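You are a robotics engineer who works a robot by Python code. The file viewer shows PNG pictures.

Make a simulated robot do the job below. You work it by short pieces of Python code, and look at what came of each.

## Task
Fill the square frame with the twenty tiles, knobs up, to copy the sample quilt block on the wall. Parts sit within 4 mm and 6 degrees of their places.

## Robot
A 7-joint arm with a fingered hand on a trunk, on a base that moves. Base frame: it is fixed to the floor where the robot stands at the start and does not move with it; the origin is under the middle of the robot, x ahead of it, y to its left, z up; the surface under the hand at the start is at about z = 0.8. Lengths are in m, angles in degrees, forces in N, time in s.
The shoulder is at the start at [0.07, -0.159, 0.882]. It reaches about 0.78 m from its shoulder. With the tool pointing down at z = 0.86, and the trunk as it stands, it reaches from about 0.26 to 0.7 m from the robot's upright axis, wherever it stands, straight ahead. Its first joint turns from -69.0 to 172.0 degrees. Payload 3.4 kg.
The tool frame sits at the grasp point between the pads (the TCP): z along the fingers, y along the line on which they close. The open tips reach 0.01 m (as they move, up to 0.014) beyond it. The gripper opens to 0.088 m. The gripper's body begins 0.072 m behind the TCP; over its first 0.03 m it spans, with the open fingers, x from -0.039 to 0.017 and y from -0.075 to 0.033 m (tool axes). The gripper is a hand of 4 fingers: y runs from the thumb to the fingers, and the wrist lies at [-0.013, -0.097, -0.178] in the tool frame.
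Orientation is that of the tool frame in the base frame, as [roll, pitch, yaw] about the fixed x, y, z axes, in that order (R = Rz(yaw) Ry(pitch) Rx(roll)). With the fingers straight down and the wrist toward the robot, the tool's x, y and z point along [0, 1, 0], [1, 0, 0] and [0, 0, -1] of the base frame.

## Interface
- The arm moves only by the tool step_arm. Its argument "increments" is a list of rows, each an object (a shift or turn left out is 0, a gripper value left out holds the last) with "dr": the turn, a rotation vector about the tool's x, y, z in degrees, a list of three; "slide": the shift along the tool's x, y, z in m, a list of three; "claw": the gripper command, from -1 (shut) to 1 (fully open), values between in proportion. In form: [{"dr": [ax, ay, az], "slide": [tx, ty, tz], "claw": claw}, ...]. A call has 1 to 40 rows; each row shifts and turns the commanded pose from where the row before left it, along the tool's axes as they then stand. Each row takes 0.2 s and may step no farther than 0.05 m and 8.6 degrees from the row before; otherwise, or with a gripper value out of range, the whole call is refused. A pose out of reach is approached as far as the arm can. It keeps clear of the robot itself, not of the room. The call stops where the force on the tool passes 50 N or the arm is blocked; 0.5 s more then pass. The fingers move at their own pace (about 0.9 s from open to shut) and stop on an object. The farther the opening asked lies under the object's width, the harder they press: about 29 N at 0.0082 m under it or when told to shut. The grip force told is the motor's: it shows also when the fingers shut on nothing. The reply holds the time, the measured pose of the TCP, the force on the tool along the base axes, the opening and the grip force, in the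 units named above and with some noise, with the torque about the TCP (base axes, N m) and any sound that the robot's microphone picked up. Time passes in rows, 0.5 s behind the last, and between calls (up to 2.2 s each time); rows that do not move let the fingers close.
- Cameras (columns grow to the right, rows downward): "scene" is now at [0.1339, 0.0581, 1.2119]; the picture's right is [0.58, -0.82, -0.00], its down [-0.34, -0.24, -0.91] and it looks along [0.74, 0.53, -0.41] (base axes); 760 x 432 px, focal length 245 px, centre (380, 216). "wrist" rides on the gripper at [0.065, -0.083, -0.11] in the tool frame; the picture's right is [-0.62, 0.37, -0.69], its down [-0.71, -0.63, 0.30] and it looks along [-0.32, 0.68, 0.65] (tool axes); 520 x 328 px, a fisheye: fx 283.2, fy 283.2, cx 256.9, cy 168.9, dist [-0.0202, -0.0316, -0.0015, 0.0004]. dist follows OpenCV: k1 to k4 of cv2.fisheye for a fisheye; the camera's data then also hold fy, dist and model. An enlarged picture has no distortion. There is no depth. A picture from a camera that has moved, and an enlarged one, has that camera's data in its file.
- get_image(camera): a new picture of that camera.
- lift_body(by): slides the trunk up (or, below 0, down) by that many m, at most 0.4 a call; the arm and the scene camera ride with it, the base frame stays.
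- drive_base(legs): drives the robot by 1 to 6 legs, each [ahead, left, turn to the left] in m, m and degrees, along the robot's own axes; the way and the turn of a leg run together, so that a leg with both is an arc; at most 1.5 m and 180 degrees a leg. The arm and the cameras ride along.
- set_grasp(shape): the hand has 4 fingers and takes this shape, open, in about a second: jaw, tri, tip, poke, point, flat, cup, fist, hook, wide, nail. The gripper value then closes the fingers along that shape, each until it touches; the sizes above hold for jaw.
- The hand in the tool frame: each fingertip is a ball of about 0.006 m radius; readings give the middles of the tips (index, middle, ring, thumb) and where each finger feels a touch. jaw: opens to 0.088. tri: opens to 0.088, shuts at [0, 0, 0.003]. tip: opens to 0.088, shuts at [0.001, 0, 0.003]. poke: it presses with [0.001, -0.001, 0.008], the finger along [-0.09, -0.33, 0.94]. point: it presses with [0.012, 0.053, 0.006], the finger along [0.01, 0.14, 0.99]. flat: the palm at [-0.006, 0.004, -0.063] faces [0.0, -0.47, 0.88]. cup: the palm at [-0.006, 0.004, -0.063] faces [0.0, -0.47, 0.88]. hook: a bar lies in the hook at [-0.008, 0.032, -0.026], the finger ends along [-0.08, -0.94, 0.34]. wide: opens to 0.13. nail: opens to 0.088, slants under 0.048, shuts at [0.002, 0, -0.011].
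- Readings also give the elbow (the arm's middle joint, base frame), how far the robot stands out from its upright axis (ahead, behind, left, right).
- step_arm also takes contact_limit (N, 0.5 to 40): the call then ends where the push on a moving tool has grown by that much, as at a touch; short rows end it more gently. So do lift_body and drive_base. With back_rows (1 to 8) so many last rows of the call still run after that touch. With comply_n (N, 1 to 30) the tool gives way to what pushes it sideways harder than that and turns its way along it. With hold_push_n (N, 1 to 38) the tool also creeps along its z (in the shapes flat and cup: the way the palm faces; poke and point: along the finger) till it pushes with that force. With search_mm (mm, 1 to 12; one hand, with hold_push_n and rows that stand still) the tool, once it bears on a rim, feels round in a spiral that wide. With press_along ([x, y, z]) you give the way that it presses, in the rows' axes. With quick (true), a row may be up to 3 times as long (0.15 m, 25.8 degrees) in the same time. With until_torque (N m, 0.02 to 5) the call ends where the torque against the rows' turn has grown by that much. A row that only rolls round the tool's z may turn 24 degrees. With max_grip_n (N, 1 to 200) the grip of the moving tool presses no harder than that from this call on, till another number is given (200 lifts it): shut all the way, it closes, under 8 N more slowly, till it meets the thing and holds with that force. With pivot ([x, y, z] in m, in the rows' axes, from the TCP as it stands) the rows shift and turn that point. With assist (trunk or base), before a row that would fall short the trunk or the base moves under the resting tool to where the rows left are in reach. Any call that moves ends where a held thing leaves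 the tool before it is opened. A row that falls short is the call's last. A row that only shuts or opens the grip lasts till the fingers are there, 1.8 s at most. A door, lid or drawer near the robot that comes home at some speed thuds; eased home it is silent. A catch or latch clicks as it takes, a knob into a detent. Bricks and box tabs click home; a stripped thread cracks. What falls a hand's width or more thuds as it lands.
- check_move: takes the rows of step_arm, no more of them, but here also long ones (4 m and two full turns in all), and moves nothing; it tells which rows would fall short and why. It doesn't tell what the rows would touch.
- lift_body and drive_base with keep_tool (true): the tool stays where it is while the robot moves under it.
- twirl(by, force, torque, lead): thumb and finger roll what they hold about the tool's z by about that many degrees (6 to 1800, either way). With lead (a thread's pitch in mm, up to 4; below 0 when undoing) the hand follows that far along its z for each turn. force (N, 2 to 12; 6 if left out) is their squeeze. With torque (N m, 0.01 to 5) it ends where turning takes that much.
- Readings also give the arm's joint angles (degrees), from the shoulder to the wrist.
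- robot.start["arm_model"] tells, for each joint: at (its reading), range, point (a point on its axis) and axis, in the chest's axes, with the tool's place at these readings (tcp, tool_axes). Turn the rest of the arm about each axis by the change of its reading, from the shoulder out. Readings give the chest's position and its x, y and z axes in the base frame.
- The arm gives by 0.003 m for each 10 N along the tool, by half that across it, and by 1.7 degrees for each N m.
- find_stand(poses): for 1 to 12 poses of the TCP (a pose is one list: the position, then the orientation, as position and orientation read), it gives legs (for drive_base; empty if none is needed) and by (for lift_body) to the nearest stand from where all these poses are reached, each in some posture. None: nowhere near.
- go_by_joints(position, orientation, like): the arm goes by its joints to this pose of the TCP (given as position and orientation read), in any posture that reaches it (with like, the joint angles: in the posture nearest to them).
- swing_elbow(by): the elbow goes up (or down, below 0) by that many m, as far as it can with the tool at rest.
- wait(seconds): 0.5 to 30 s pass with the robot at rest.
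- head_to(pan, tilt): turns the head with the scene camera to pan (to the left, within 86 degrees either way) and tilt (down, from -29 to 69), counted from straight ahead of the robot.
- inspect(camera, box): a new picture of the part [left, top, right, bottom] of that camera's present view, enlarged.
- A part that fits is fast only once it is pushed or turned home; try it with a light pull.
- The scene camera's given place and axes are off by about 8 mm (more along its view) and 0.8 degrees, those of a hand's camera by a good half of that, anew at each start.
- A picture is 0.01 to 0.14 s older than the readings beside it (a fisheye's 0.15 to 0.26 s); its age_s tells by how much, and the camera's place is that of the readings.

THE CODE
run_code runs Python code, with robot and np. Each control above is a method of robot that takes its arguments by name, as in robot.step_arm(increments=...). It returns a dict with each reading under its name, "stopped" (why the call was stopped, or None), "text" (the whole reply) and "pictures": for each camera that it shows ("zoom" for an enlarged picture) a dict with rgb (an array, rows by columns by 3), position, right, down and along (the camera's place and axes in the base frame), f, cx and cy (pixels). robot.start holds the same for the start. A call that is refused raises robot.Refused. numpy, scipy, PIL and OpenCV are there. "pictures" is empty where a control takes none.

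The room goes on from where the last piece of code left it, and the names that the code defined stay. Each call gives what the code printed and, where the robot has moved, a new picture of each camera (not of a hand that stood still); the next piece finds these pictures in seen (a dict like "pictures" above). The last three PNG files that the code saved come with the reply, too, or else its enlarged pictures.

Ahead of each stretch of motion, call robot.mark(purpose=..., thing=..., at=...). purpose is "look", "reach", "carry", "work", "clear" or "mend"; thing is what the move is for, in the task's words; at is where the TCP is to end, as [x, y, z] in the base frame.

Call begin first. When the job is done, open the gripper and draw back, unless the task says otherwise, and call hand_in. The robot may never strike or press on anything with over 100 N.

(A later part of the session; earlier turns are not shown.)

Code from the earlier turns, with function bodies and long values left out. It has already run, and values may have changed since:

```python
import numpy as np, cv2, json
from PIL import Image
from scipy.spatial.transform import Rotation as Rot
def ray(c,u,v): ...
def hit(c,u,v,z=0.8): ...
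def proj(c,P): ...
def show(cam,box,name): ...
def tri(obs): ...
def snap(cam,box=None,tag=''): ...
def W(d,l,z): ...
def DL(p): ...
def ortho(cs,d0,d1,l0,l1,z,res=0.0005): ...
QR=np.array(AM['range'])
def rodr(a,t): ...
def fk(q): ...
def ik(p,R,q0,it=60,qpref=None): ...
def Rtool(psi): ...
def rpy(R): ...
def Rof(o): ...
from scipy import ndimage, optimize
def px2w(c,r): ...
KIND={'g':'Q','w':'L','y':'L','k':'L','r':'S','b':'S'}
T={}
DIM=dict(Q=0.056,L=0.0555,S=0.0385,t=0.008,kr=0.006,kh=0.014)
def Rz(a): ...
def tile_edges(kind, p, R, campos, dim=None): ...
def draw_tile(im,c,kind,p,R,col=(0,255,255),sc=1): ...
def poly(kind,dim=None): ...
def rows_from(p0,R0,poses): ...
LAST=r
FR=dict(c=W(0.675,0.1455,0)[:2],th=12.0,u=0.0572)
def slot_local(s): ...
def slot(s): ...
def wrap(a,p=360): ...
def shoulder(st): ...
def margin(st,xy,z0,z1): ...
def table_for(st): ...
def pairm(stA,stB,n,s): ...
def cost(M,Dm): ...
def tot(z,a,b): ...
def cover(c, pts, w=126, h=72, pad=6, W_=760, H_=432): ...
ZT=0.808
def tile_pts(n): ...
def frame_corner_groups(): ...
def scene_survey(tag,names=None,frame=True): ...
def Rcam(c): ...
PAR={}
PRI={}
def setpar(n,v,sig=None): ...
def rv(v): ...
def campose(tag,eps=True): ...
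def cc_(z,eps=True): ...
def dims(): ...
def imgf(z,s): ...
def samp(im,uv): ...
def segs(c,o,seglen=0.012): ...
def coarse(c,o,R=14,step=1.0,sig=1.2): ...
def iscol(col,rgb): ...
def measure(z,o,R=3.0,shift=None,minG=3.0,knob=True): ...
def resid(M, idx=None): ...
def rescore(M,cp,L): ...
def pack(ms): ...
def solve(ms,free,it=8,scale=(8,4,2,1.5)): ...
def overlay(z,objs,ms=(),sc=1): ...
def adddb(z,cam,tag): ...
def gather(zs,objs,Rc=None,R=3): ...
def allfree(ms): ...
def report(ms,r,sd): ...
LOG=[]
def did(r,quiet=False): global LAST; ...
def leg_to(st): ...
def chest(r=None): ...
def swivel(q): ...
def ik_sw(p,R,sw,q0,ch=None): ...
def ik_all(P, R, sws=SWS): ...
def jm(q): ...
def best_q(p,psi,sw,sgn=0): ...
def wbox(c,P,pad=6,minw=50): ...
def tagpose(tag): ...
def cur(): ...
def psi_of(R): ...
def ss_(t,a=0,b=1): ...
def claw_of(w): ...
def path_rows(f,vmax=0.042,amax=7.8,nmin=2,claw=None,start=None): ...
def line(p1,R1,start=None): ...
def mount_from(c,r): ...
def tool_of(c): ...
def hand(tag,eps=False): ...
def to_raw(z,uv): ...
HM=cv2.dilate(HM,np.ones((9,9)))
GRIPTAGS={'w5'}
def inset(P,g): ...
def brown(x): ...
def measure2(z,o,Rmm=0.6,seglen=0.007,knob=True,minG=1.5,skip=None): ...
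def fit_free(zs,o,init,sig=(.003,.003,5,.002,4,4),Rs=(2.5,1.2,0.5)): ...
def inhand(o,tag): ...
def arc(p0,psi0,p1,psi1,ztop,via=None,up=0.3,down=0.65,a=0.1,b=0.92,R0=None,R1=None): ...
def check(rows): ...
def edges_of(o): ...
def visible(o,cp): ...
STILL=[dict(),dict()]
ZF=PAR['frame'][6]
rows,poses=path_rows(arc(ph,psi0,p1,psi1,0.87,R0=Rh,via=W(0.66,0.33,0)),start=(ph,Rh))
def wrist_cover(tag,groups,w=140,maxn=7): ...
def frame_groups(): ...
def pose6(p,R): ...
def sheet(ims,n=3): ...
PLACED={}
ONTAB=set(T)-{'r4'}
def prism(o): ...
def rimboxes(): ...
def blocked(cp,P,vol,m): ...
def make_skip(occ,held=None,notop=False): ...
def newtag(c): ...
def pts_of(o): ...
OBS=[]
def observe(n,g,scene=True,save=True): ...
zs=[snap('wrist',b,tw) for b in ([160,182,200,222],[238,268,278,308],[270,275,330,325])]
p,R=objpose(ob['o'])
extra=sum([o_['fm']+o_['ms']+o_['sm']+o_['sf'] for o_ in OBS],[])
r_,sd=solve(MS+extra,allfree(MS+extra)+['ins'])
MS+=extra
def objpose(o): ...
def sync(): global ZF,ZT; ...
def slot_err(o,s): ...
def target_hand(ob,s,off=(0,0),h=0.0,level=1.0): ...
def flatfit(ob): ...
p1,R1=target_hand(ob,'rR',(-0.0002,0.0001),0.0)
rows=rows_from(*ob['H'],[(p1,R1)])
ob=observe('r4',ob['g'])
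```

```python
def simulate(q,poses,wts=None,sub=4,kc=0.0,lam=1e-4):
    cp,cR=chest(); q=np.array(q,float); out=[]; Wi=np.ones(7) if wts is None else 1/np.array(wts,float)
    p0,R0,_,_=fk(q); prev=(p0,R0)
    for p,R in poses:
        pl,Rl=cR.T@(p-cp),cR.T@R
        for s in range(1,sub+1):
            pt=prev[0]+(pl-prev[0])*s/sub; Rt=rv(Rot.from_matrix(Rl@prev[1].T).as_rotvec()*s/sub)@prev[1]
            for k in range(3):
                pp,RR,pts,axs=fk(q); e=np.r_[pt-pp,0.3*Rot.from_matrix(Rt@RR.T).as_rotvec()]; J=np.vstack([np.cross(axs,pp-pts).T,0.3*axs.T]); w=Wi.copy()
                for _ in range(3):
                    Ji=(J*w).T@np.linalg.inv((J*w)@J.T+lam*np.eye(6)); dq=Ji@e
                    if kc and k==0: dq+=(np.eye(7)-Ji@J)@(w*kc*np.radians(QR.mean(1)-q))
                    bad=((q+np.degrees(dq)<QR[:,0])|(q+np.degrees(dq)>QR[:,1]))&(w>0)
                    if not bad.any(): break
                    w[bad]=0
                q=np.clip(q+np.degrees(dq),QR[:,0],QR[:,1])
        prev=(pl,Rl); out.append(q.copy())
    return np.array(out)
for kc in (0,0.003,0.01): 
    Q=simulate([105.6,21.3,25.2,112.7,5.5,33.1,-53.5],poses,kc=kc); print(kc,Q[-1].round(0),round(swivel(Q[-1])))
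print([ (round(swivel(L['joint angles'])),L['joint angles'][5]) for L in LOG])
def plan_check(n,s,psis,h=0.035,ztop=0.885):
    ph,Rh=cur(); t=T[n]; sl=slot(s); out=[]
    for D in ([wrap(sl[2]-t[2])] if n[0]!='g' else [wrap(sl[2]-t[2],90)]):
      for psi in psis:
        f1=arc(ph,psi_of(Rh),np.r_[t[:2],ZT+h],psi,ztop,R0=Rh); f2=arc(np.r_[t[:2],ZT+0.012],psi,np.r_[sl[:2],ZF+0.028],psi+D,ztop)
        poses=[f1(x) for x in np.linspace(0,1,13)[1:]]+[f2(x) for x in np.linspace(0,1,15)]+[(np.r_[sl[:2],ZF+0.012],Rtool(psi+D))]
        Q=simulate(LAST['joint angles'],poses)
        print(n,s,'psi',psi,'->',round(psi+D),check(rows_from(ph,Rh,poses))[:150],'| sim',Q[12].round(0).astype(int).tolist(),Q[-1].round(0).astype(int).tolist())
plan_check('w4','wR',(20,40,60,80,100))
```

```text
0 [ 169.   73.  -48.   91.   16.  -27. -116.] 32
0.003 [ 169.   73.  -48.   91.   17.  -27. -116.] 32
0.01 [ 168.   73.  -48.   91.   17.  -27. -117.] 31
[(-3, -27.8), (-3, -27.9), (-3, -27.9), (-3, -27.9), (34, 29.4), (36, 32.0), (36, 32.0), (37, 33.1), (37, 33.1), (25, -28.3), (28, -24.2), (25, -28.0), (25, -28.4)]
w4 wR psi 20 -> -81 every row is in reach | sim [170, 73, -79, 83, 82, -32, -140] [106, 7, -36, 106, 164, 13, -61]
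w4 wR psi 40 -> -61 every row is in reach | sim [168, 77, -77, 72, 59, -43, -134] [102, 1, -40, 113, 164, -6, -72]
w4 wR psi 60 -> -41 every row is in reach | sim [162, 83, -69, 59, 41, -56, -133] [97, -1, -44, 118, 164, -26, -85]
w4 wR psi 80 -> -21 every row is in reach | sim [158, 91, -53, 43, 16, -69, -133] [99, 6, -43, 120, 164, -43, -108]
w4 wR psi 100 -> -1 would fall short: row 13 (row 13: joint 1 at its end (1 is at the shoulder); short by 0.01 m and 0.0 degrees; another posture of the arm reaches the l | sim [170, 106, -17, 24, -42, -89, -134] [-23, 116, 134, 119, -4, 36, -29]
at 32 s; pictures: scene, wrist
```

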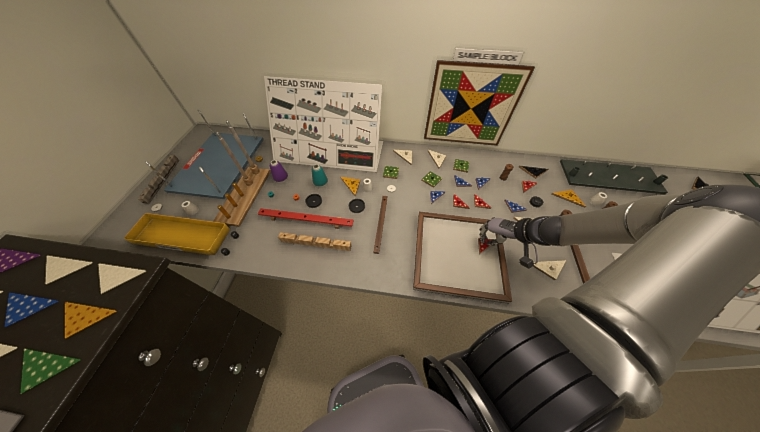

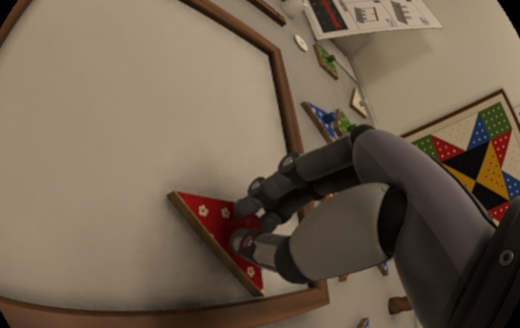

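```python
def simulate(q,poses,sub=3,lam=1e-4,ka=0.06,ch=None):
    cp,cR=ch or chest(); q=np.array(q,float); out=[]
    p0,R0,_,_=fk(q); prev=(p0,R0)
    for p,R in poses:
        pl,Rl=cR.T@(p-cp),cR.T@R; wv=Rot.from_matrix(Rl@prev[1].T).as_rotvec()
        for s in range(1,sub+1):
            pt=prev[0]+(pl-prev[0])*s/sub; Rt=rv(wv*s/sub)@prev[1]
            for k in range(2):
                pp,RR,pts,axs=fk(q); D=Rt@RR.T; e=np.r_[pt-pp,0.15*np.array([D[2,1]-D[1,2],D[0,2]-D[2,0],D[1,0]-D[0,1]])]; J=np.vstack([np.cross(axs,pp-pts).T,0.3*axs.T]); w=np.ones(7)
                for _ in range(3):
                    Ji=(J*w).T@np.linalg.inv((J*w)@J.T+lam*np.eye(6)); dq=Ji@e
                    if k==0:
                        g=np.maximum(0,QR[:,0]+22-q)-np.maximum(0,q-QR[:,1]+22); g[3]=0; dq+=(np.eye(7)-Ji@J)@(w*ka*3*np.radians(g))
                    bad=((q+np.degrees(dq)<QR[:,0])|(q+np.degrees(dq)>QR[:,1]))&(w>0)
                    if not bad.any(): break
                    w[bad]=0
                q=np.clip(q+np.degrees(dq),QR[:,0],QR[:,1])
        prev=(pl,Rl); out.append(q.copy())
    return np.array(out)
for ka in (0.03,0.06,0.12): print(ka,simulate([105.6,21.3,25.2,112.7,5.5,33.1,-53.5],poses,ka=ka)[-1].round(0))
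def carry_poses(n,psi,s,D,ztop=0.885):
    t=T[n]; sl=slot(s); f2=arc(np.r_[t[:2],ZT+0.012],psi,np.r_[sl[:2],ZF+0.028],psi+D,ztop)
    return [f2(x) for x in np.linspace(0,1,15)]+[(np.r_[sl[:2],ZF+0.012],Rtool(psi+D))]
def options(n,s,psis,sws=(-50,-30,-10,10,30,50),D=None,top=8):
    D=wrap(slot(s)[2]-T[n][2],90 if n[0]=='g' else 360) if D is None else D; res=[]
    for psi in psis:
        P=carry_poses(n,psi,s,D)
        for sw in sws:
            qs,el,dist=best_q(np.r_[T[n][:2],ZT+0.07],psi,sw)
            for q in qs:
                if jm(q)<10 or dist>0.572: continue
                Q=simulate(q,P); res.append((min(jm(Q).min(),jm(q)),psi,sw,q.round(0).astype(int).tolist(),Q[-1].round(0).astype(int).tolist(),int(Q[:,3].max()),int(Q[:,3].min()),int(np.abs(np.diff(Q,axis=0)).sum())))
    res.sort(key=lambda x:-x[0])
    for x in res[:top]: print(n,s,round(D),round(x[0]),*x[1:])
    return res
options('w4','wR',(0,20,40,60,80));
options('b1','bL',(20,40,60));
```

```text
0.03 [ 163.   71.  -45.   91.   23.  -27. -121.]
0.06 [ 159.   70.  -43.   91.   29.  -28. -125.]
0.12 [ 153.   67.  -41.   91.   36.  -30. -130.]
w4 wR -101 33 60 -30 [124, 65, -61, 68, -107, 72, 37] [113, 19, -32, 118, 19, 27, 40] 123 59 436
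w4 wR -101 32 80 -30 [114, 69, -51, 55, -118, 81, 32] [118, 30, -33, 120, 0, 39, 28] 123 43 475
w4 wR -101 32 60 -50 [102, 59, -58, 68, -90, 83, 35] [107, 11, -36, 118, 6, 25, 60] 123 59 405
w4 wR -101 28 40 -30 [129, 61, -65, 80, -95, 63, 42] [106, 6, -36, 113, 33, 7, 54] 122 72 430
w4 wR -101 28 0 -50 [110, 44, -61, 99, -56, 58, 58] [102, 6, -40, 98, 13, -30, 109] 116 91 358
w4 wR -101 27 40 -50 [107, 55, -61, 80, -79, 76, 42] [104, 4, -38, 113, 14, 6, 75] 122 72 395
w4 wR -101 27 80 30 [43, 102, 76, 55, 1, -68, -125] [50, 103, 82, 120, 23, 55, -60] 123 43 421
w4 wR -101 26 60 50 [74, 113, 63, 68, -18, -52, -101] [16, 98, 117, 118, 36, 67, -45] 123 59 518
b1 bL -96 45 40 10 [111, 39, -4, 66, 49, -16, -83] [110, 43, 21, 103, 75, 67, -20] 107 56 329
b1 bL -96 42 60 10 [104, 41, 0, 53, 40, -34, -91] [110, 52, 23, 110, 55, 68, -30] 113 40 392
b1 bL -96 41 60 30 [102, 50, 20, 53, 10, -31, -76] [117, 32, 5, 110, 65, 51, -19] 113 40 413
b1 bL -96 39 20 30 [112, 47, 13, 72, 87, 12, -118] [105, 43, 28, 94, 88, 74, -15] 98 63 319
b1 bL -96 28 20 50 [104, 58, 35, 72, 76, 24, -124] [96, 52, 45, 94, 78, 84, -16] 98 63 320
b1 bL -96 22 60 10 [104, 41, 0, 53, -140, 34, 89] [110, 52, 23, 110, -125, -68, 150] 113 40 392
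b1 bL -96 18 20 -50 [97, 4, -48, 72, 113, -33, -78] [110, 2, -14, 94, 142, 37, -35] 98 63 282
b1 bL -96 18 20 -50 [97, 4, -48, 72, -67, 33, 102] [110, 2, -14, 94, -38, -37, 144] 98 63 282
at 32 s; pictures: none, as the robot has not moved
```

```python
def cycle_poses(p0,psi0,n,psi,s,D,ztop=0.885,R0=None):
    f1=arc(p0,psi0,np.r_[T[n][:2],ZT+0.035],psi,ztop,R0=R0); return [f1(x) for x in np.linspace(0,1,13)[1:]]+carry_poses(n,psi,s,D,ztop)
def evalcycle(q,p0,psi0,n,psi,s,D,ch=None):
    P=cycle_poses(p0,psi0,n,psi,s,D); Q=simulate(q,P,sub=2,ch=ch); cp,cR=ch or chest()
    err=max(np.linalg.norm(cp+cR@fk(qq)[0]-pp[0]) for qq,pp in zip(Q,P))
    return dict(n=n,s=s,psi=psi,D=D,Q=Q,P=P,jm=jm(Q).min(),jend=min(jm(Q[12]),jm(Q[-1])),q4=(Q[:,3].min(),Q[:,3].max()),err=err,trav=np.abs(np.diff(np.r_[[q],Q],axis=0)).sum())
def pe(e): print(e['n'],e['s'],'psi',e['psi'],'D',round(e['D']),'jm',round(e['jm']),round(e['jend']),'q4',np.round(e['q4']),'err',round(e['err']*1e3),'trav',round(e['trav']),e['Q'][12].round(0).astype(int).tolist(),e['Q'][-1].round(0).astype(int).tolist())
ph,Rh=cur()
for n,s in (('w4','wR'),('b1','bL'),('b4','bT'),('b4','bR')):
    D=wrap(slot(s)[2]-T[n][2])
    for psi in (-20,0,20,40,60,80):
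        e=evalcycle(LAST['joint angles'],ph,psi_of(Rh),n,psi,s,D); pe(e)
        if n=='b1' and psi in (40,60):
            for psi2 in (20,40,60):
                print('    then',end=' '); pe(evalcycle(e['Q'][-1],e['P'][-1][0],psi+D,'w4',psi2,'wR',wrap(slot('wR')[2]-T['w4'][2])))
```

```text
w4 wR psi -20 D -101 jm 0 9 q4 [ 89. 113.] err 0 trav 726 [139, 63, -55, 97, 149, -28, -157] [112, 29, -23, 89, 155, 47, -32]
w4 wR psi 0 D -101 jm 0 10 q4 [ 92. 117.] err 0 trav 681 [152, 69, -65, 92, 117, -30, -150] [111, 19, -29, 98, 154, 32, -42]
w4 wR psi 20 D -101 jm 0 10 q4 [ 83. 120.] err 0 trav 675 [152, 72, -68, 83, 89, -37, -141] [107, 9, -35, 106, 154, 14, -53]
w4 wR psi 40 D -101 jm 0 7 q4 [ 72. 122.] err 0 trav 705 [150, 76, -66, 72, 67, -47, -137] [101, 1, -41, 113, 157, -7, -65]
w4 wR psi 60 D -101 jm 0 1 q4 [ 59. 124.] err 1 trav 761 [148, 82, -59, 59, 45, -57, -135] [97, -2, -44, 118, 163, -26, -83]
w4 wR psi 80 D -101 jm 0 0 q4 [ 43. 124.] err 0 trav 873 [149, 91, -43, 43, 15, -69, -133] [98, 6, -43, 120, 164, -43, -107]
b1 bL psi -20 D -96 jm 10 32 q4 [ 59. 100.] err 13 trav 702 [92, 42, 33, 59, 74, 41, -76] [96, 45, 38, 76, 110, 83, -1]
b1 bL psi 0 D -96 jm 13 36 q4 [64. 98.] err 0 trav 628 [96, 45, 27, 64, 67, 27, -86] [101, 44, 33, 85, 100, 79, -8]
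b1 bL psi 20 D -96 jm 14 45 q4 [63. 99.] err 0 trav 638 [100, 40, 9, 63, 75, 3, -96] [107, 40, 23, 94, 92, 70, -15]
b1 bL psi 40 D -96 jm 15 43 q4 [ 56. 107.] err 0 trav 644 [97, 38, 1, 56, 61, -18, -92] [107, 47, 26, 103, 72, 72, -22]
    then w4 wR psi 20 D -101 jm 0 15 q4 [ 83. 123.] err 0 trav 1155 [155, 72, -69, 83, -92, 37, 39] [95, -5, -47, 106, 52, -18, 62]
    then w4 wR psi 40 D -101 jm 0 19 q4 [ 72. 124.] err 1 trav 1179 [151, 76, -66, 72, -113, 47, 44] [108, 10, -34, 113, 51, 10, 33]
    then w4 wR psi 60 D -101 jm 0 21 q4 [ 59. 125.] err 1 trav 1244 [149, 82, -59, 59, -135, 57, 45] [119, 29, -28, 118, 30, 31, 19]
b1 bL psi 60 D -96 jm 15 44 q4 [ 41. 114.] err 0 trav 708 [89, 38, 3, 41, 51, -37, -95] [108, 55, 27, 110, 54, 71, -32]
    then w4 wR psi 20 D -101 jm 2 30 q4 [ 83. 125.] err 10 trav 1474 [26, 107, 78, 83, 65, -23, -134] [108, 86, 34, 106, 60, 85, -26]
    then w4 wR psi 40 D -101 jm 7 34 q4 [ 72. 125.] err 12 trav 1386 [34, 103, 71, 72, 38, -36, -124] [82, 92, 59, 113, 45, 81, -39]
    then w4 wR psi 60 D -101 jm 0 2 q4 [ 59. 125.] err 46 trav 1366 [-20, 98, 112, 59, 41, -56, -134] [-50, 145, 136, 117, 159, -21, -125]
b1 bL psi 80 D -96 jm 15 48 q4 [ 5. 94.] err 198 trav 898 [67, 36, 8, 5, 46, -64, -94] [74, 25, 30, 7, -47, -64, 47]
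b4 bT psi -20 D 72 jm 12 24 q4 [48. 96.] err 0 trav 779 [86, 40, -35, 48, 78, -16, -36] [146, 70, -27, 93, 50, -14, -130]
b4 bT psi 0 D 72 jm 13 39 q4 [44. 94.] err 0 trav 573 [89, 53, -14, 44, 68, -19, -67] [131, 65, -20, 83, 38, -32, -128]
b4 bT psi 20 D 72 jm 14 40 q4 [26. 94.] err 0 trav 611 [74, 58, -1, 26, 61, -37, -75] [119, 62, -12, 72, 29, -48, -132]
b4 bT psi 40 D 72 jm 14 22 q4 [ 3. 94.] err 45 trav 777 [51, 56, 15, 3, 60, -59, -83] [61, 52, 49, 8, 4, -93, -129]
b4 bT psi 60 D 72 jm 15 22 q4 [12. 93.] err 41 trav 653 [73, 63, 12, 23, 48, -57, -106] [98, 53, 0, 50, 17, -75, -150]
b4 bT psi 80 D 72 jm 11 11 q4 [15. 93.] err 60 trav 622 [67, 61, 15, 15, 44, -69, -117] [91, 49, 3, 41, 10, -84, -161]
b4 bR psi -20 D -18 jm 12 24 q4 [ 48. 130.] err 0 trav 833 [86, 40, -35, 48, 78, -16, -36] [146, 65, -28, 127, 32, 60, -21]
b4 bR psi 0 D -18 jm 0 16 q4 [ 44. 131.] err 0 trav 787 [89, 53, -14, 44, 68, -19, -67] [154, 65, -41, 128, 12, 52, -26]
b4 bR psi 20 D -18 jm 3 19 q4 [ 26. 130.] err 12 trav 918 [74, 58, -1, 26, 61, -37, -75] [151, 60, -46, 127, -13, 44, -20]
b4 bR psi 40 D -18 jm 0 2 q4 [  3. 125.] err 45 trav 1160 [51, 56, 15, 3, 60, -59, -83] [124, 43, -42, 122, 136, -52, -170]
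b4 bR psi 60 D -18 jm 0 0 q4 [ 21. 119.] err 41 trav 985 [73, 63, 12, 23, 48, -57, -106] [128, 48, -46, 116, 114, -50, -172]
b4 bR psi 80 D -18 jm 0 6 q4 [ 14. 111.] err 60 trav 908 [67, 61, 15, 15, 44, -69, -117] [164, 65, -60, 109, 69, -28, -164]
at 32 s; pictures: none, as the robot has not moved
```

```python
def release(ob,rise=0.025,w=0.026):
    ph,Rh=cur(); up=Rh.T@np.array([0,0,1.])
    rows=[dict(claw=claw_of(w))]+[dict(slide=(up*rise*f).tolist()) for f in (0.25,0.45,0.3)]
    robot.mark(purpose='clear',thing='the tile just set',at=[float(x) for x in ph+[0,0,rise]])
    return rows
r=did(robot.step_arm(increments=release(ob)+STILL))
setpar('o:r4@1',PAR['o:'+ob['o']][:3],[.005,.005,5]); PLACED['r4']='rR'
def look_placed(names=None,save='a.png'):
    tw=newtag('w'); cw=snap('wrist',None,tw); tagpose(tw); PRI['e:'+tw]=(np.zeros(6),np.array([.0015]*3+[np.radians(.2)]*3)); pl=[k+'@1' for k in PLACED]
    Wf=wrist_cover(tw,frame_groups()+[pts_of(k)[:len(pts_of(k))//2] for k in pl],maxn=7); skip=make_skip(pl)
    for R in (3,1,0.5):
        fm=sum([measure2(z,'frame',R,seglen=0.01,skip=skip) for z in Wf],[]); r1,_=solve(fm,['e:'+tw],scale=(R*8,R*4,3,2))
    for R in (1.5,0.6):
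        ms=sum([measure2(z,o,R,skip=skip) for z in Wf for o in pl],[]); r2,_=solve(fm+ms,['e:'+tw]+['o:'+o for o in pl],scale=(R*8,R*4,3,2))
    for k,s in PLACED.items(): print(k,s,slot_err(k+'@1',s),sum(m['o']==k+'@1' for m in ms))
    if save: Image.fromarray(sheet([overlay(z,['frame']+pl,fm+ms) for z in Wf[:6]])).save(save)
    return fm+ms
m1=look_placed(); r_,sd=solve(m1,['e:'+m1[0]['tag'],'o:r4@1','ttop']); print(PAR['ttop'],sd['ttop'],slot_err('r4@1','rR'))
```

```text
t 34.1 p [0.686, 0.2134, 0.8607] o [176.0, 0.7, 154.3] F [-0.4, 0.4, 0.1] w 0.0266 gf 0.1 q [155.0, 65.9, -45.1, 93.5, 50.9, -32.3, -140.9] elb [0.5033, 0.1034, 1.2884] stop None
    {'mean force': [-0.1, 0.04, 0.11], "joints allow a turn about the tool's z of": [20.0, -130.0]}
r4 rR [-1.83 -0.15  3.86] 34
[0.009492] [0.00026175] [-1.93 -0.15  3.85]
at 34 s; pictures: scene, wrist, a.png
```

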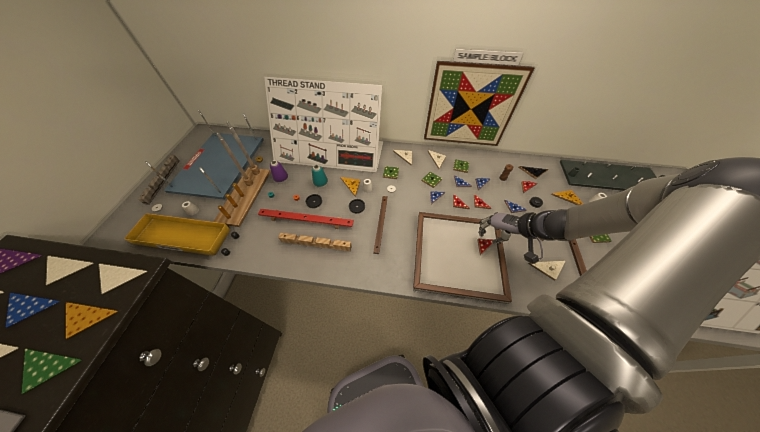

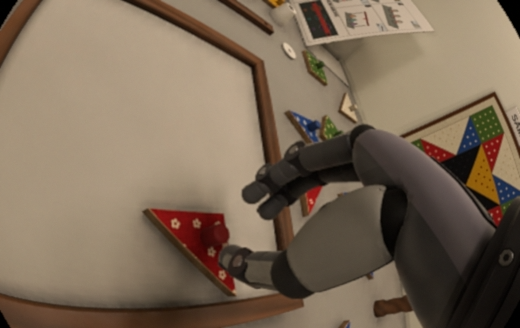

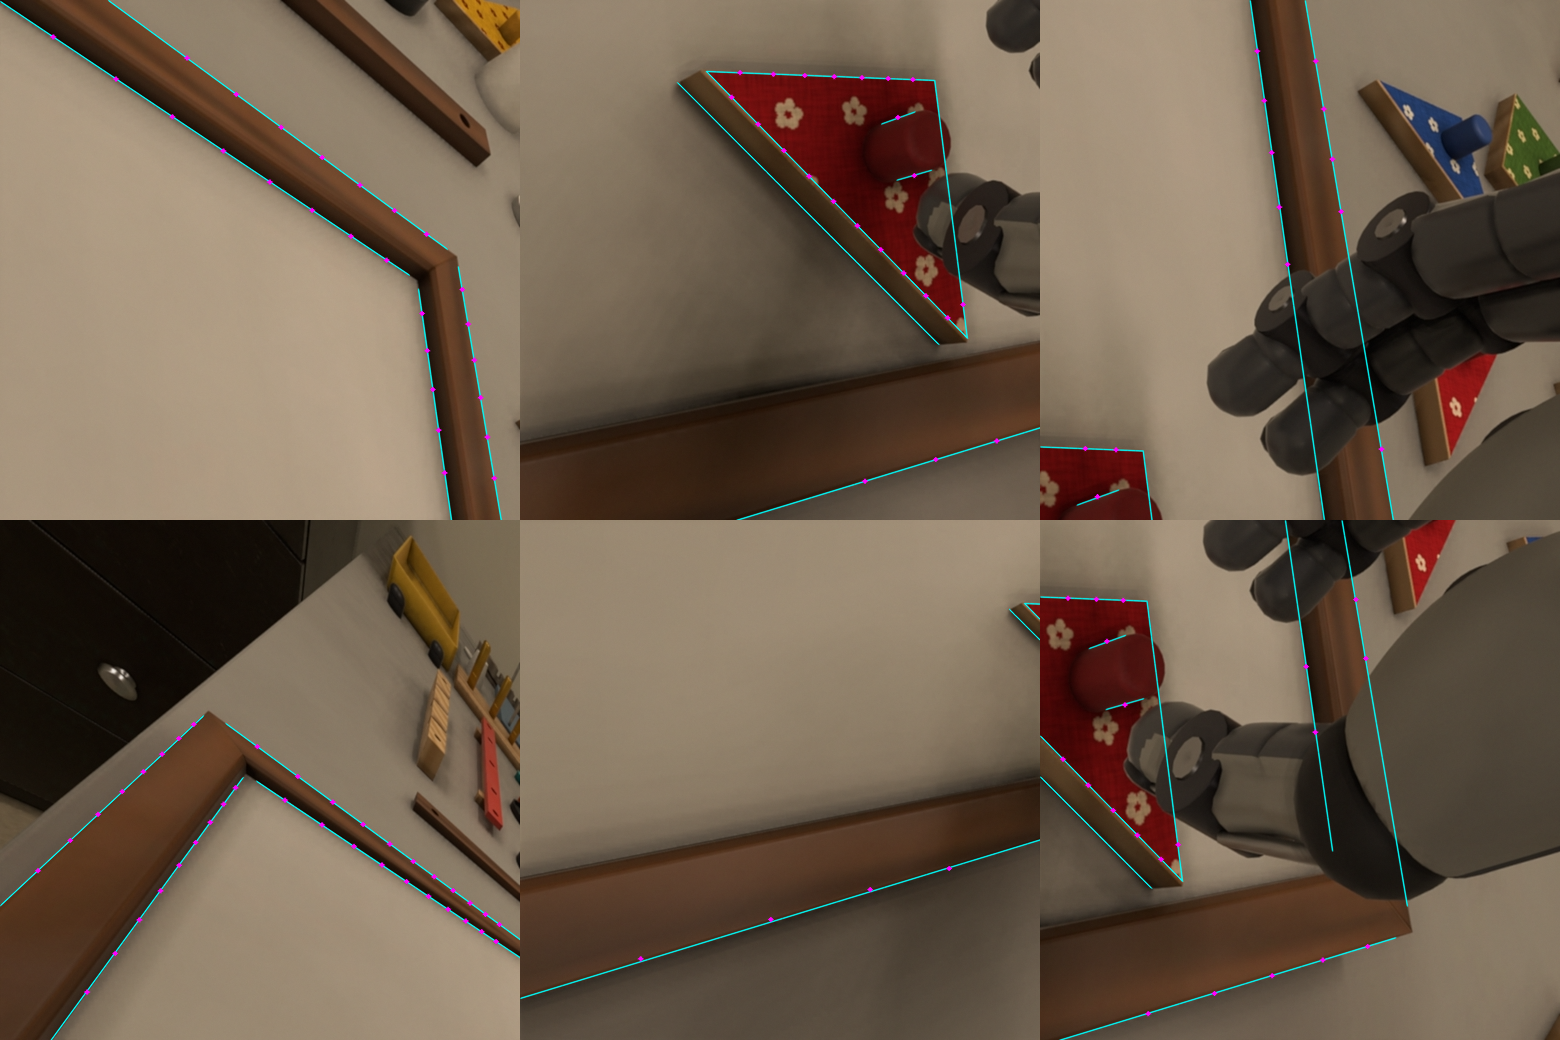

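```python
MS+=[m for m in m1 if m['o']=='frame']
NAME=dict(r='red',b='blue',g='green',w='cream',y='yellow',k='black')
GK=np.array([0.0003,-0.0006,0.0115]); WOPEN=0.026
def reach_rows(n,psi,ztop=0.885,via=None,start=None,h=0.036,**kw):
    ph,Rh=start or cur(); p1=np.r_[T[n][:2],ZT+h]-Rtool(psi)@[GK[0],GK[1],0]; psi0=psi_of(Rh); psi0=psi+wrap(psi0-psi) if 'psi0' not in kw else kw.pop('psi0')
    return path_rows(arc(ph,psi0,p1,psi,ztop,via=via,R0=Rh,**kw),start=(ph,Rh))
def mark_reach(n): robot.mark(purpose='reach',thing='a %s tile'%NAME[n[0]],at=[float(T[n][0]),float(T[n][1]),float(ZT+GK[2])])
def see_tile(n,save='a.png'):
    tw=newtag('w'); cw=snap('wrist',None,tw); tagpose(tw); o=n+'@0'
    zs=[snap('wrist',wbox(cc_(cw),pts_of(o),14,110),tw)]
    PRI['e:'+tw]=(np.zeros(6),np.array([.002]*3+[np.radians(.15)]*3))
    oo=n+'@'+tw; setpar('o:'+oo,np.r_[T[n],ZT,0,0],(.005,.005,5,.002,.15,.15))
    for R in (3,1.5,0.5):
        ms=[m for z in zs for m in measure2(z,oo,R) if m['e'][0] in 'fk']; r,sd=solve(ms,['o:'+oo],scale=(R*8,R*4,3,2))
    print('see',n,len(ms),'res',np.round(np.median(abs(r))*1e3,3),'shift',((PAR['o:'+oo]-np.r_[T[n],ZT,0,0])*[1e3,1e3,1,1e3,1,1]).round(1)[:4],'sd',(sd['o:'+oo]*[1e3,1e3,1,1e3,1,1]).round(2)[:4],'in hand',(inhand(oo,tw)[0]*1e3).round(1))
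    if save: Image.fromarray(overlay(zs[0],[oo],ms,2)).save(save)
    return dict(n=n,o=oo,tw=tw,ms=ms,zs=zs)
rows,poses=reach_rows('b1',40,ztop=0.872,a=0.0); print(len(rows),check(rows))
mark_reach('b1'); r=did(robot.step_arm(increments=rows+STILL)); print(simulate(LOG[-2]['joint angles'],poses)[-1].round(0))
st=see_tile('b1')
```

```text
10 every row is in reach
t 36.6 p [0.8349, 0.3964, 0.8461] o [180.0, -0.5, 130.4] F [-1.0, -0.2, -0.5] w 0.0266 gf 0.0 q [102.3, 37.0, -3.1, 59.6, 61.6, -19.1, -91.3] elb [0.5592, 0.2897, 1.2274] stop None
    {'mean force': [0.27, 0.01, -0.18], "joints allow a turn about the tool's z of": [100.0, -30.0]}
[102.  36.  -5.  60.  65. -19. -93.]
see b1 19 res 0.008 shift [ 1.1  0.5 -0.  -0.7] sd [0.18 0.04 0.11 0.29] in hand [-1.   0.3 36.7]
at 37 s; pictures: scene, wrist, a.png
```

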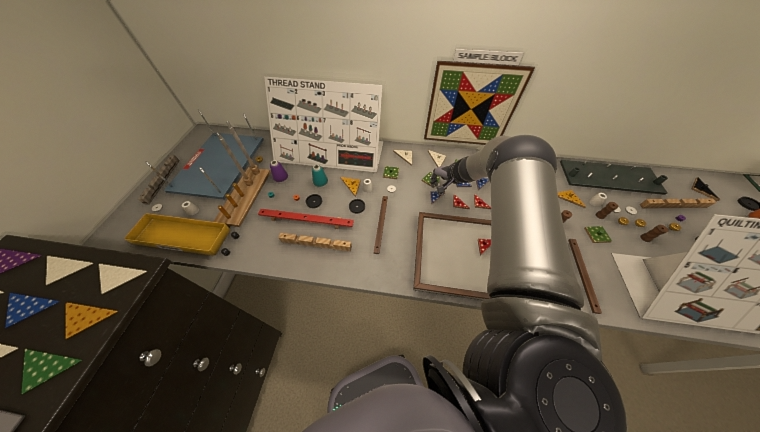

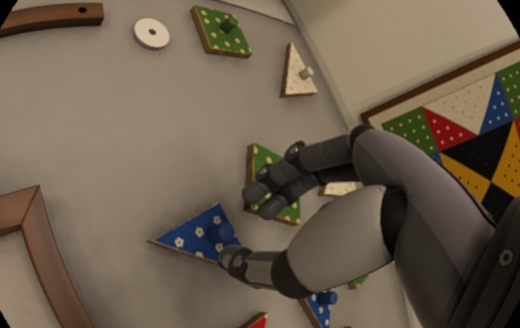

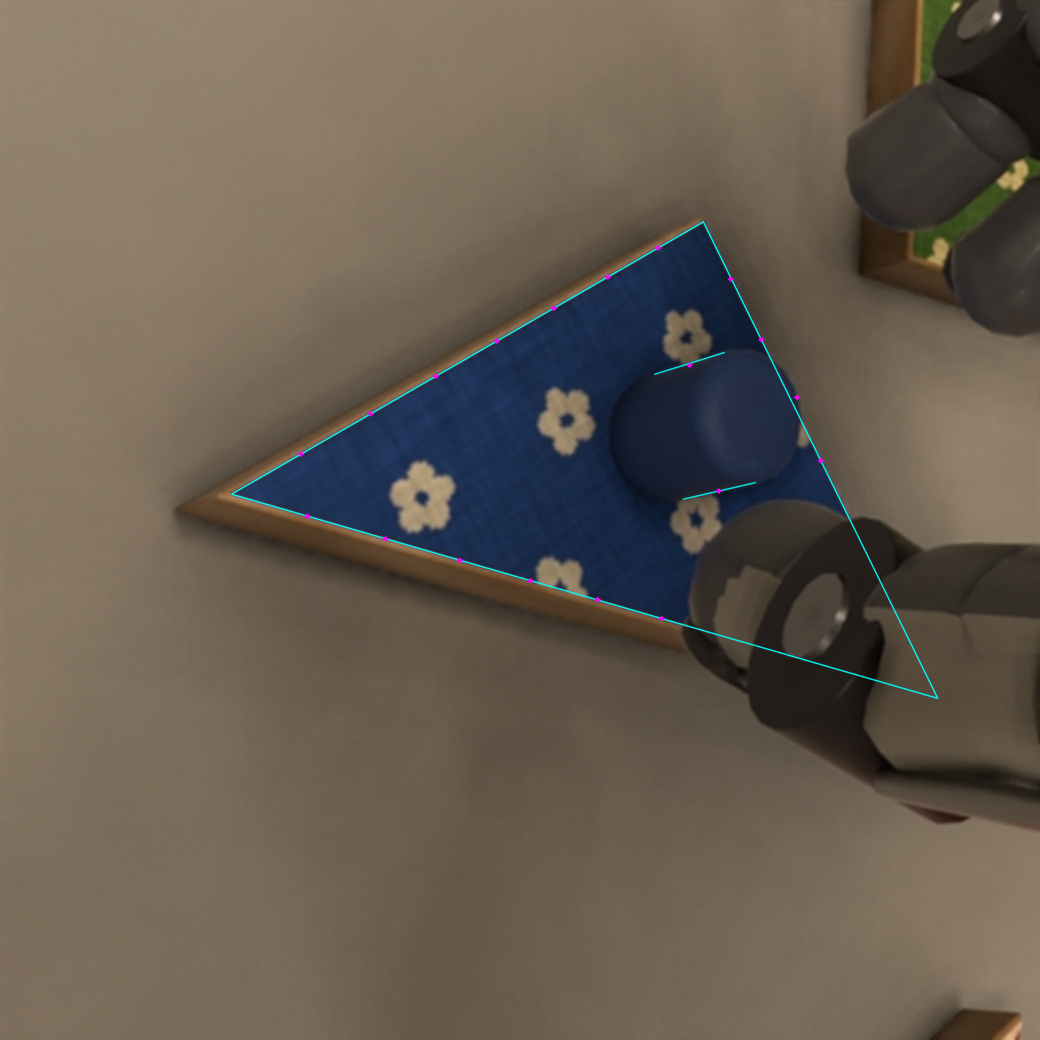

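```python
TEX={}; TRES=0.00015; TN=int(0.064/TRES)
_g=(np.arange(-TN,TN+1))*TRES; TX,TY=np.meshgrid(_g,_g)
HM2=np.zeros_like(HM); cv2.fillPoly(HM2,[np.round(np.array([(242,185),(262,162),(296,138),(345,126),(365,120),(440,158),(520,212),(520,328),(440,328),(385,274),(300,300),(245,296),(216,268),(220,248),(240,241),(270,246),(292,228),(262,220),(242,205)])*4).astype(np.int32)],1); HM2=cv2.dilate(HM2,np.ones((13,13)))
def rectify(z,o,mask):
    p,R=objpose(o); c=cc_(z); P=p+TX[...,None]*R[:,0]+TY[...,None]*R[:,1]; Pl=poly(KIND[o[0]],dims()); m=np.zeros(TX.shape,np.uint8)
    cv2.fillPoly(m,[np.round(inset(Pl,0.0015)/TRES+TN).astype(np.int32)],1); idx=m>0
    uv=proj(c,P[idx]); h,w=z['rgb'].shape[:2]; ok=(uv.min(1)>2)&(uv[:,0]<w-2)&(uv[:,1]<h-2)
    q=np.clip(to_raw(z,uv)*4,0,[2079,1311]).astype(int); ok&=mask[q[:,1],q[:,0]]==0
    g=np.zeros(TX.shape,np.float32); g[idx]=np.log(samp(imgf(z,0.6),uv).mean(1)+8); m[idx]=ok
    cl=R.T@(c['position']-p); tip=-cl[:2]*0.015/(cl[2]-0.015); cv2.line(m,(TN,TN),tuple(np.round(tip/TRES+TN).astype(int)),0,int(0.0145/TRES))
    mf=m.astype(np.float32); lo=cv2.GaussianBlur(g*mf,(0,0),12)/(cv2.GaussianBlur(mf,(0,0),12)+1e-6)
    return (g-lo)*mf,m
def keep_texture(st):
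    TEX[st['n']]=rectify(st['zs'][0],st['o'],HM2)
def track(z,o,Rmm=1.5,hp=16):
    tg,tm=TEX[o.split('@')[0]]; g,m=rectify(z,o,HM); S=int(Rmm*1e-3/TRES); p,R=objpose(o); c=cc_(z); out=[]
    k=np.ones((2*hp+1,2*hp+1),np.uint8); ok=(cv2.erode(tm,k)>0)&(cv2.erode(m,k)>0)
    for i in range(hp+S,2*TN-hp-S,hp+4):
        for j in range(hp+S,2*TN-hp-S,hp+4):
            if not ok[i,j]: continue
            t=tg[i-hp:i+hp+1,j-hp:j+hp+1]; s=cv2.matchTemplate(g[i-hp-S:i+hp+S+1,j-hp-S:j+hp+S+1],t,cv2.TM_CCOEFF_NORMED); a,b=np.unravel_index(s.argmax(),s.shape)
            if s[a,b]<0.7 or min(a,b)==0 or max(a,b)==2*S: continue
            cy,cx=2*s[a,b]-s[a-1,b]-s[a+1,b],2*s[a,b]-s[a,b-1]-s[a,b+1]
            if min(cx,cy)<0.005: continue
            dy=a-S+0.5*(s[a+1,b]-s[a-1,b])/cy; dx=b-S+0.5*(s[a,b+1]-s[a,b-1])/cx
            Pw=p+R@[(j+dx-TN)*TRES,(i+dy-TN)*TRES,0]; d=Pw-c['position']; Rc=campose(z['tag'])[1]
            out.append(dict(tag=z['tag'],X=np.array([(j-TN)*TRES,(i-TN)*TRES,0]),ray=Rc.T@d/np.linalg.norm(d),sig=0.00004 if s[a,b]>0.9 else 0.00008,z=z['id'],uv=proj(c,Pw)[0]))
    return out
def solve_held(o,ms,tp,fs=2.0):
    M=pack(ms) if ms else None; mean,sig=PRI['o:'+o]; x0=PAR['o:'+o].copy(); U=np.array([1e-3,1e-3,1,1e-3,1,1])
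    if tp:
        cp,Rc=campose(tp[0]['tag']); X=np.array([t['X'] for t in tp]); D=np.array([t['ray'] for t in tp])@Rc.T; e1=np.cross(D,[0,0,1.]); e1/=np.linalg.norm(e1,axis=1)[:,None]; e2=np.cross(D,e1); sg=np.array([t['sig'] for t in tp])
    def rob(r): return np.sign(r)*fs*np.sqrt(np.log1p((r/fs)**2))
    def f(x):
        PAR['o:'+o]=x0+x*U; r=[(PAR['o:'+o]-mean)/sig]
        if M: r.append(rob(resid(M)/M['sig']))
        if tp: p,R=objpose(o); v=X@R.T+p-cp; r+=[rob((v*e1).sum(1)/sg),rob((v*e2).sum(1)/sg)]
        return np.concatenate(r)
    s=optimize.least_squares(f,np.zeros(6),diff_step=None,x_scale=1.0,max_nfev=40); r=f(s.x)
    return np.median(abs(r[6:])) if len(r)>6 else 9,np.sqrt(np.diag(np.linalg.inv(s.jac.T@s.jac)))*U
def fit_held(o,Wt,init,skip=None,sig=(.0015,.0015,5,.0015,3,3)):
    setpar('o:'+o,init,sig)
    for R,fs in ((3,40),(1.5,10),(0.6,2)):
        ms=[m for z in Wt for m in measure2(z,o,R,skip=skip) if m['e'][0]=='f']; tp=track(Wt[0],o,R) if R<3 and o.split('@')[0] in TEX else []
        res,sd=solve_held(o,ms,tp,fs)
    return ms,tp,res,sd
def grip_rows(st):
    ph,Rh=hand(st['tw']); pk,Rk=objpose(st['o']); R1=Rtool(psi_of(Rh)); p1=pk-R1@GK
    rows,_=path_rows(line(p1,R1,(ph,Rh)),vmax=0.011,start=(ph,Rh),nmin=3)
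    return rows+[dict(),dict(claw=-1.0)],(GK.copy(),R1.T@Rk)
def quick_inhand(n,g,save='a.png'):
    tw=newtag('w'); GRIPTAGS.add(tw); cw=snap('wrist',None,tw); tagpose(tw); o=n+'@'+tw; ph,Rh=hand(tw); init=pose6(ph+Rh@g[0],Rh@g[1]); setpar('o:'+o,init)
    Wt=[snap('wrist',wbox(cc_(cw),pts_of(o),10,120),tw)]; ms,tp,res,sd=fit_held(o,Wt,init); g2=inhand(o,tw)
    print('in hand',(g2[0]*1e3).round(1),'turn vs expected',np.degrees(Rot.from_matrix(g2[1]@g[1].T).as_rotvec()).round(1),'pts',len(ms),len(tp),'res',round(res,2),'sd',(sd*[1e3,1e3,1,1e3,1,1]).round(2))
    if save: Image.fromarray(overlay(Wt[0],[o],ms+tp,2)).save(save)
    return g2
keep_texture(st); rows,g0=grip_rows(st)
r=did(robot.step_arm(increments=rows,max_grip_n=4)); print(r['fingertips']); ONTAB.discard('b1')
g=quick_inhand('b1',g0)
```

```text
t 39.6 p [0.8354, 0.3975, 0.8218] o [179.9, 0.0, 130.4] F [0.8, -0.2, 0.2] w 0.005 gf 3.8 q [95.9, 37.2, 0.7, 54.7, 62.5, -18.6, -92.6] elb [0.5646, 0.2864, 1.2026] stop None
    {'mean force': [0.0, 0.26, 0.23], 'touch': [[0.0037, 0.0022, 0.0031], [-0.0057, 0.0043, 0.0036], None, [-0.0007, -0.0062, 0.0017]], "joints allow a turn about the tool's z of": [90.0, -30.0]}
[[0.0077, 0.005, 0.0032], [-0.0065, 0.0076, 0.0025], [-0.0216, -0.0059, -0.0495], [-0.0013, -0.0111, 0.0022]]
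in hand [-1.3 -2.5 10.4] turn vs expected [0.  0.  0.8] pts 10 9 res 0.16 sd [0.27 0.05 0.13 0.33 0.61 0.41]
at 40 s; pictures: scene, wrist, a.png
```

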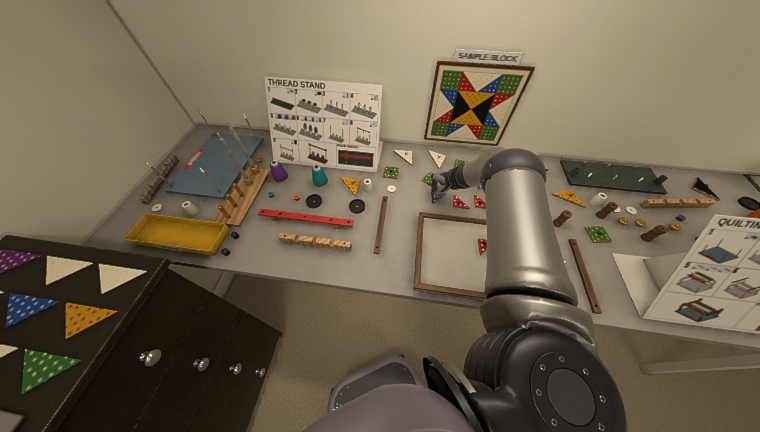

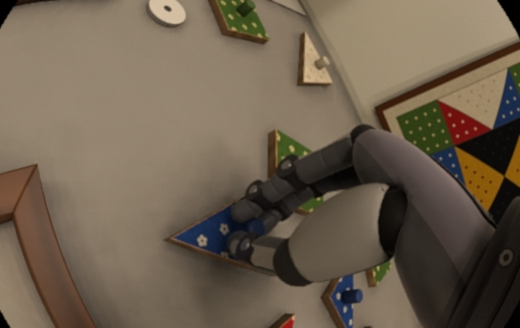

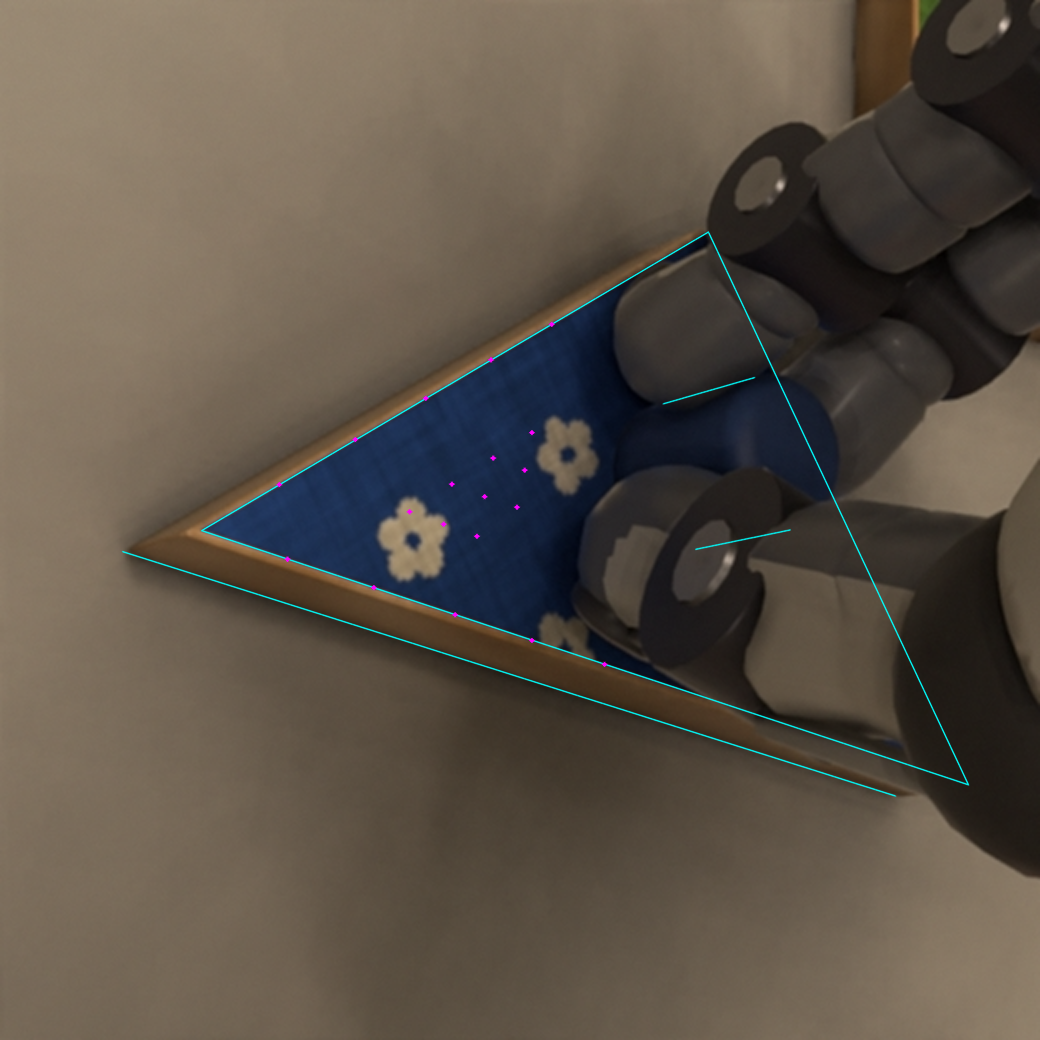

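```python
def observe(n,g,scene=True,save=True,flat=False):
    tw=newtag('w'); GRIPTAGS.add(tw); cw=snap('wrist',None,tw); tagpose(tw); PRI['e:'+tw]=(np.zeros(6),np.array([.0015]*3+[np.radians(.2)]*3))
    o=n+'@'+tw; ph,Rh=hand(tw); setpar('o:'+o,pose6(ph+Rh@g[0],Rh@g[1]))
    Wt=[snap('wrist',wbox(cc_(cw),pts_of(o),10,120),tw)]
    if KIND[n[0]]=='L':
        V=pts_of(o); Wt+=wrist_cover(tw,[np.r_[V[[i,i+3]],[objpose(o)[0]]] for i in range(3)],w=150)
    pl=[k+'@1' for k in PLACED]
    Wf=wrist_cover(tw,frame_groups()+[pts_of(k)[:len(pts_of(k))//2] for k in pl],maxn=8)
    for R in (3,1,0.5):
        skip=make_skip(pl+[o],o)
        fm=sum([measure2(z,'frame',R,seglen=0.01,skip=skip) for z in Wf+Wt[:1]],[]); r1,sd1=solve(fm,['e:'+tw],scale=(R*8,R*4,3,2))
        ph,Rh=hand(tw,True); setpar('o:'+o,pose6(ph+Rh@g[0],Rh@g[1]))
    init=PAR['o:'+o].copy(); sig=(.0015,.0015,5,.0015,3,3)
    if flat: init[3:]=[ZF,0,0]; sig=(.002,.002,5,.0004,.3,.3)
    ms,tp,res,sd=fit_held(o,Wt,init,make_skip(pl),sig)
    w_only=PAR['o:'+o].copy(); Ss=[]; sm=[]; sf=[]; pm=[]; ts=None
    skip=make_skip(pl+[o],o)
    if scene:
        ts=newtag('s'); cs=snap('scene',None,ts); c=cc_(cs)
        Ss=[snap('scene',b,ts) for b in cover(c,[pts_of(o)]+frame_corner_groups()+[pts_of(k) for k in pl])]
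        for R in (2.5,1):
            sf=sum([measure2(z,'frame',R,seglen=0.012,skip=skip) for z in Ss],[])
            if len(sf)>15: r3,_=solve(sf,['e:'+ts],scale=(R*8,R*4,3,2))
        if len(sf)>15: sm=[m for z in Ss for m in measure2(z,o,1.0,knob=False,skip=make_skip(pl)) if m['e'][0]=='t']
        else: Ss=[]; sf=[]
    if pl:
        for k in pl: PRI['o:'+k]=(PAR['o:'+k].copy(),np.array([.0006,.0006,1.0]))
        for R in (1.2,0.5):
            pm=[m for z in Wf+Wt[:1] for k in pl for m in measure2(z,k,R,skip=skip)]+[m for z in Ss for k in pl for m in measure2(z,k,R,skip=skip,knob=False)]
            r4,_=solve(fm+sf+pm,['o:'+k for k in pl],scale=(R*8,R*4,3,2),it=4)
    if len(sm)>3:
        for m in sm: m['sig']*=1.5
        res,sd=solve_held(o,ms+sm,tp)
    ob=dict(n=n,o=o,tw=tw,ts=ts,Wt=Wt,Wf=Wf,Ss=Ss,fm=fm,ms=ms,sm=sm,sf=sf,tp=tp,pm=pm,g=inhand(o,tw),H=hand(tw,True),sd=sd); OBS.append(ob)
    U=np.array([1e3,1e3,1,1e3,1,1])
    print('obs',o,'frame',len(fm),'res',np.round(np.median(abs(r1))*1e3,2),'e',(PAR['e:'+tw][:3]*1e3).round(1),'sd',(sd1['e:'+tw][:3]*1e3).round(2),'| tile',len(ms),len(tp),len(sm),'res',round(res,2),'scene shift',((PAR['o:'+o]-w_only)*U).round(1),'sd',(sd*U).round(2))
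    print('   in hand',(ob['g'][0]*1e3).round(1),'turned',np.degrees(Rot.from_matrix(ob['g'][1]@g[1].T).as_rotvec()).round(1))
    if save: Image.fromarray(sheet([overlay(z,['frame',o]+pl,fm+ms+tp+pm) for z in (Wt+Wf)[:3]])).save('a.png')
    return ob
def placed_report():
    print(' '.join('%s%s'%(s,slot_err(k+'@1',s).round(1).tolist()) for k,s in PLACED.items()))
def carry_rows(n,s,g,D,off=(0,0),h=0.014,ztop=0.872,via=None,start=None,**kw):
    ph,Rh=start or cur(); sl=slot(s); psi0=psi_of(Rh); th=pose6(ph,Rh@g[1])[2]; dd=D+wrap(sl[2]-th-D,90 if s[0]=='g' else 360); psi1=psi0+dd
    p1=np.r_[sl[:2]+Rz(FR['th'])[:2,:2]@np.array(off),ZF+h]-Rtool(psi1)@g[0]
    rows,poses=path_rows(arc(ph,psi0,p1,psi1,ztop,via=via,R0=Rh,**kw),start=(ph,Rh)); return rows,poses
def mark_carry(n,s):
    sl=slot(s); robot.mark(purpose='carry',thing='the %s tile to its place in the frame'%NAME[n[0]],at=[float(sl[0]),float(sl[1]),float(ZF+GK[2])])
rows,poses=carry_rows('b1','bL',g,-96,off=(-0.0005,-0.002)); print(len(rows),check(rows))
mark_carry('b1','bL'); r=did(robot.step_arm(increments=rows+STILL))
ob=observe('b1',g); print(slot_err(ob['o'],'bL')); placed_report()
```

```text
23 every row is in reach
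t 44.8 p [0.6588, 0.3546, 0.8485] o [179.8, 0.1, 34.6] F [-0.5, -0.5, 0.3] w 0.0024 gf 3.1 q [106.5, 53.0, 31.7, 104.2, 68.1, 76.7, -24.7] elb [0.5603, 0.2298, 1.2353] stop None
    {'mean force': [0.15, -0.76, -0.11], 'touch': [[0.0028, 0.002, 0.0043], [-0.0048, 0.0043, 0.0026], None, [-0.0005, -0.0061, 0.0037]], "joints allow a turn about the tool's z of": [230.0, -280.0]}
obs b1@w22 frame 39 res 0.01 e [-1.2 -2.7  0.5] sd [0.24 0.08 0.33] | tile 10 10 16 res 0.17 scene shift [-0.  -0.1 -0.1 -0.1  0.1 -0.1] sd [0.05 0.14 0.13 0.19 0.29 0.45]
   in hand [-1.9 -3.  11.1] turned [ 1.2 -2.2 -1.2]
[-2.69 -5.18  0.78 14.19 -0.35  2.46]
rR[-2.1, -0.3, 3.8]
at 45 s; pictures: scene, wrist, a.png
```

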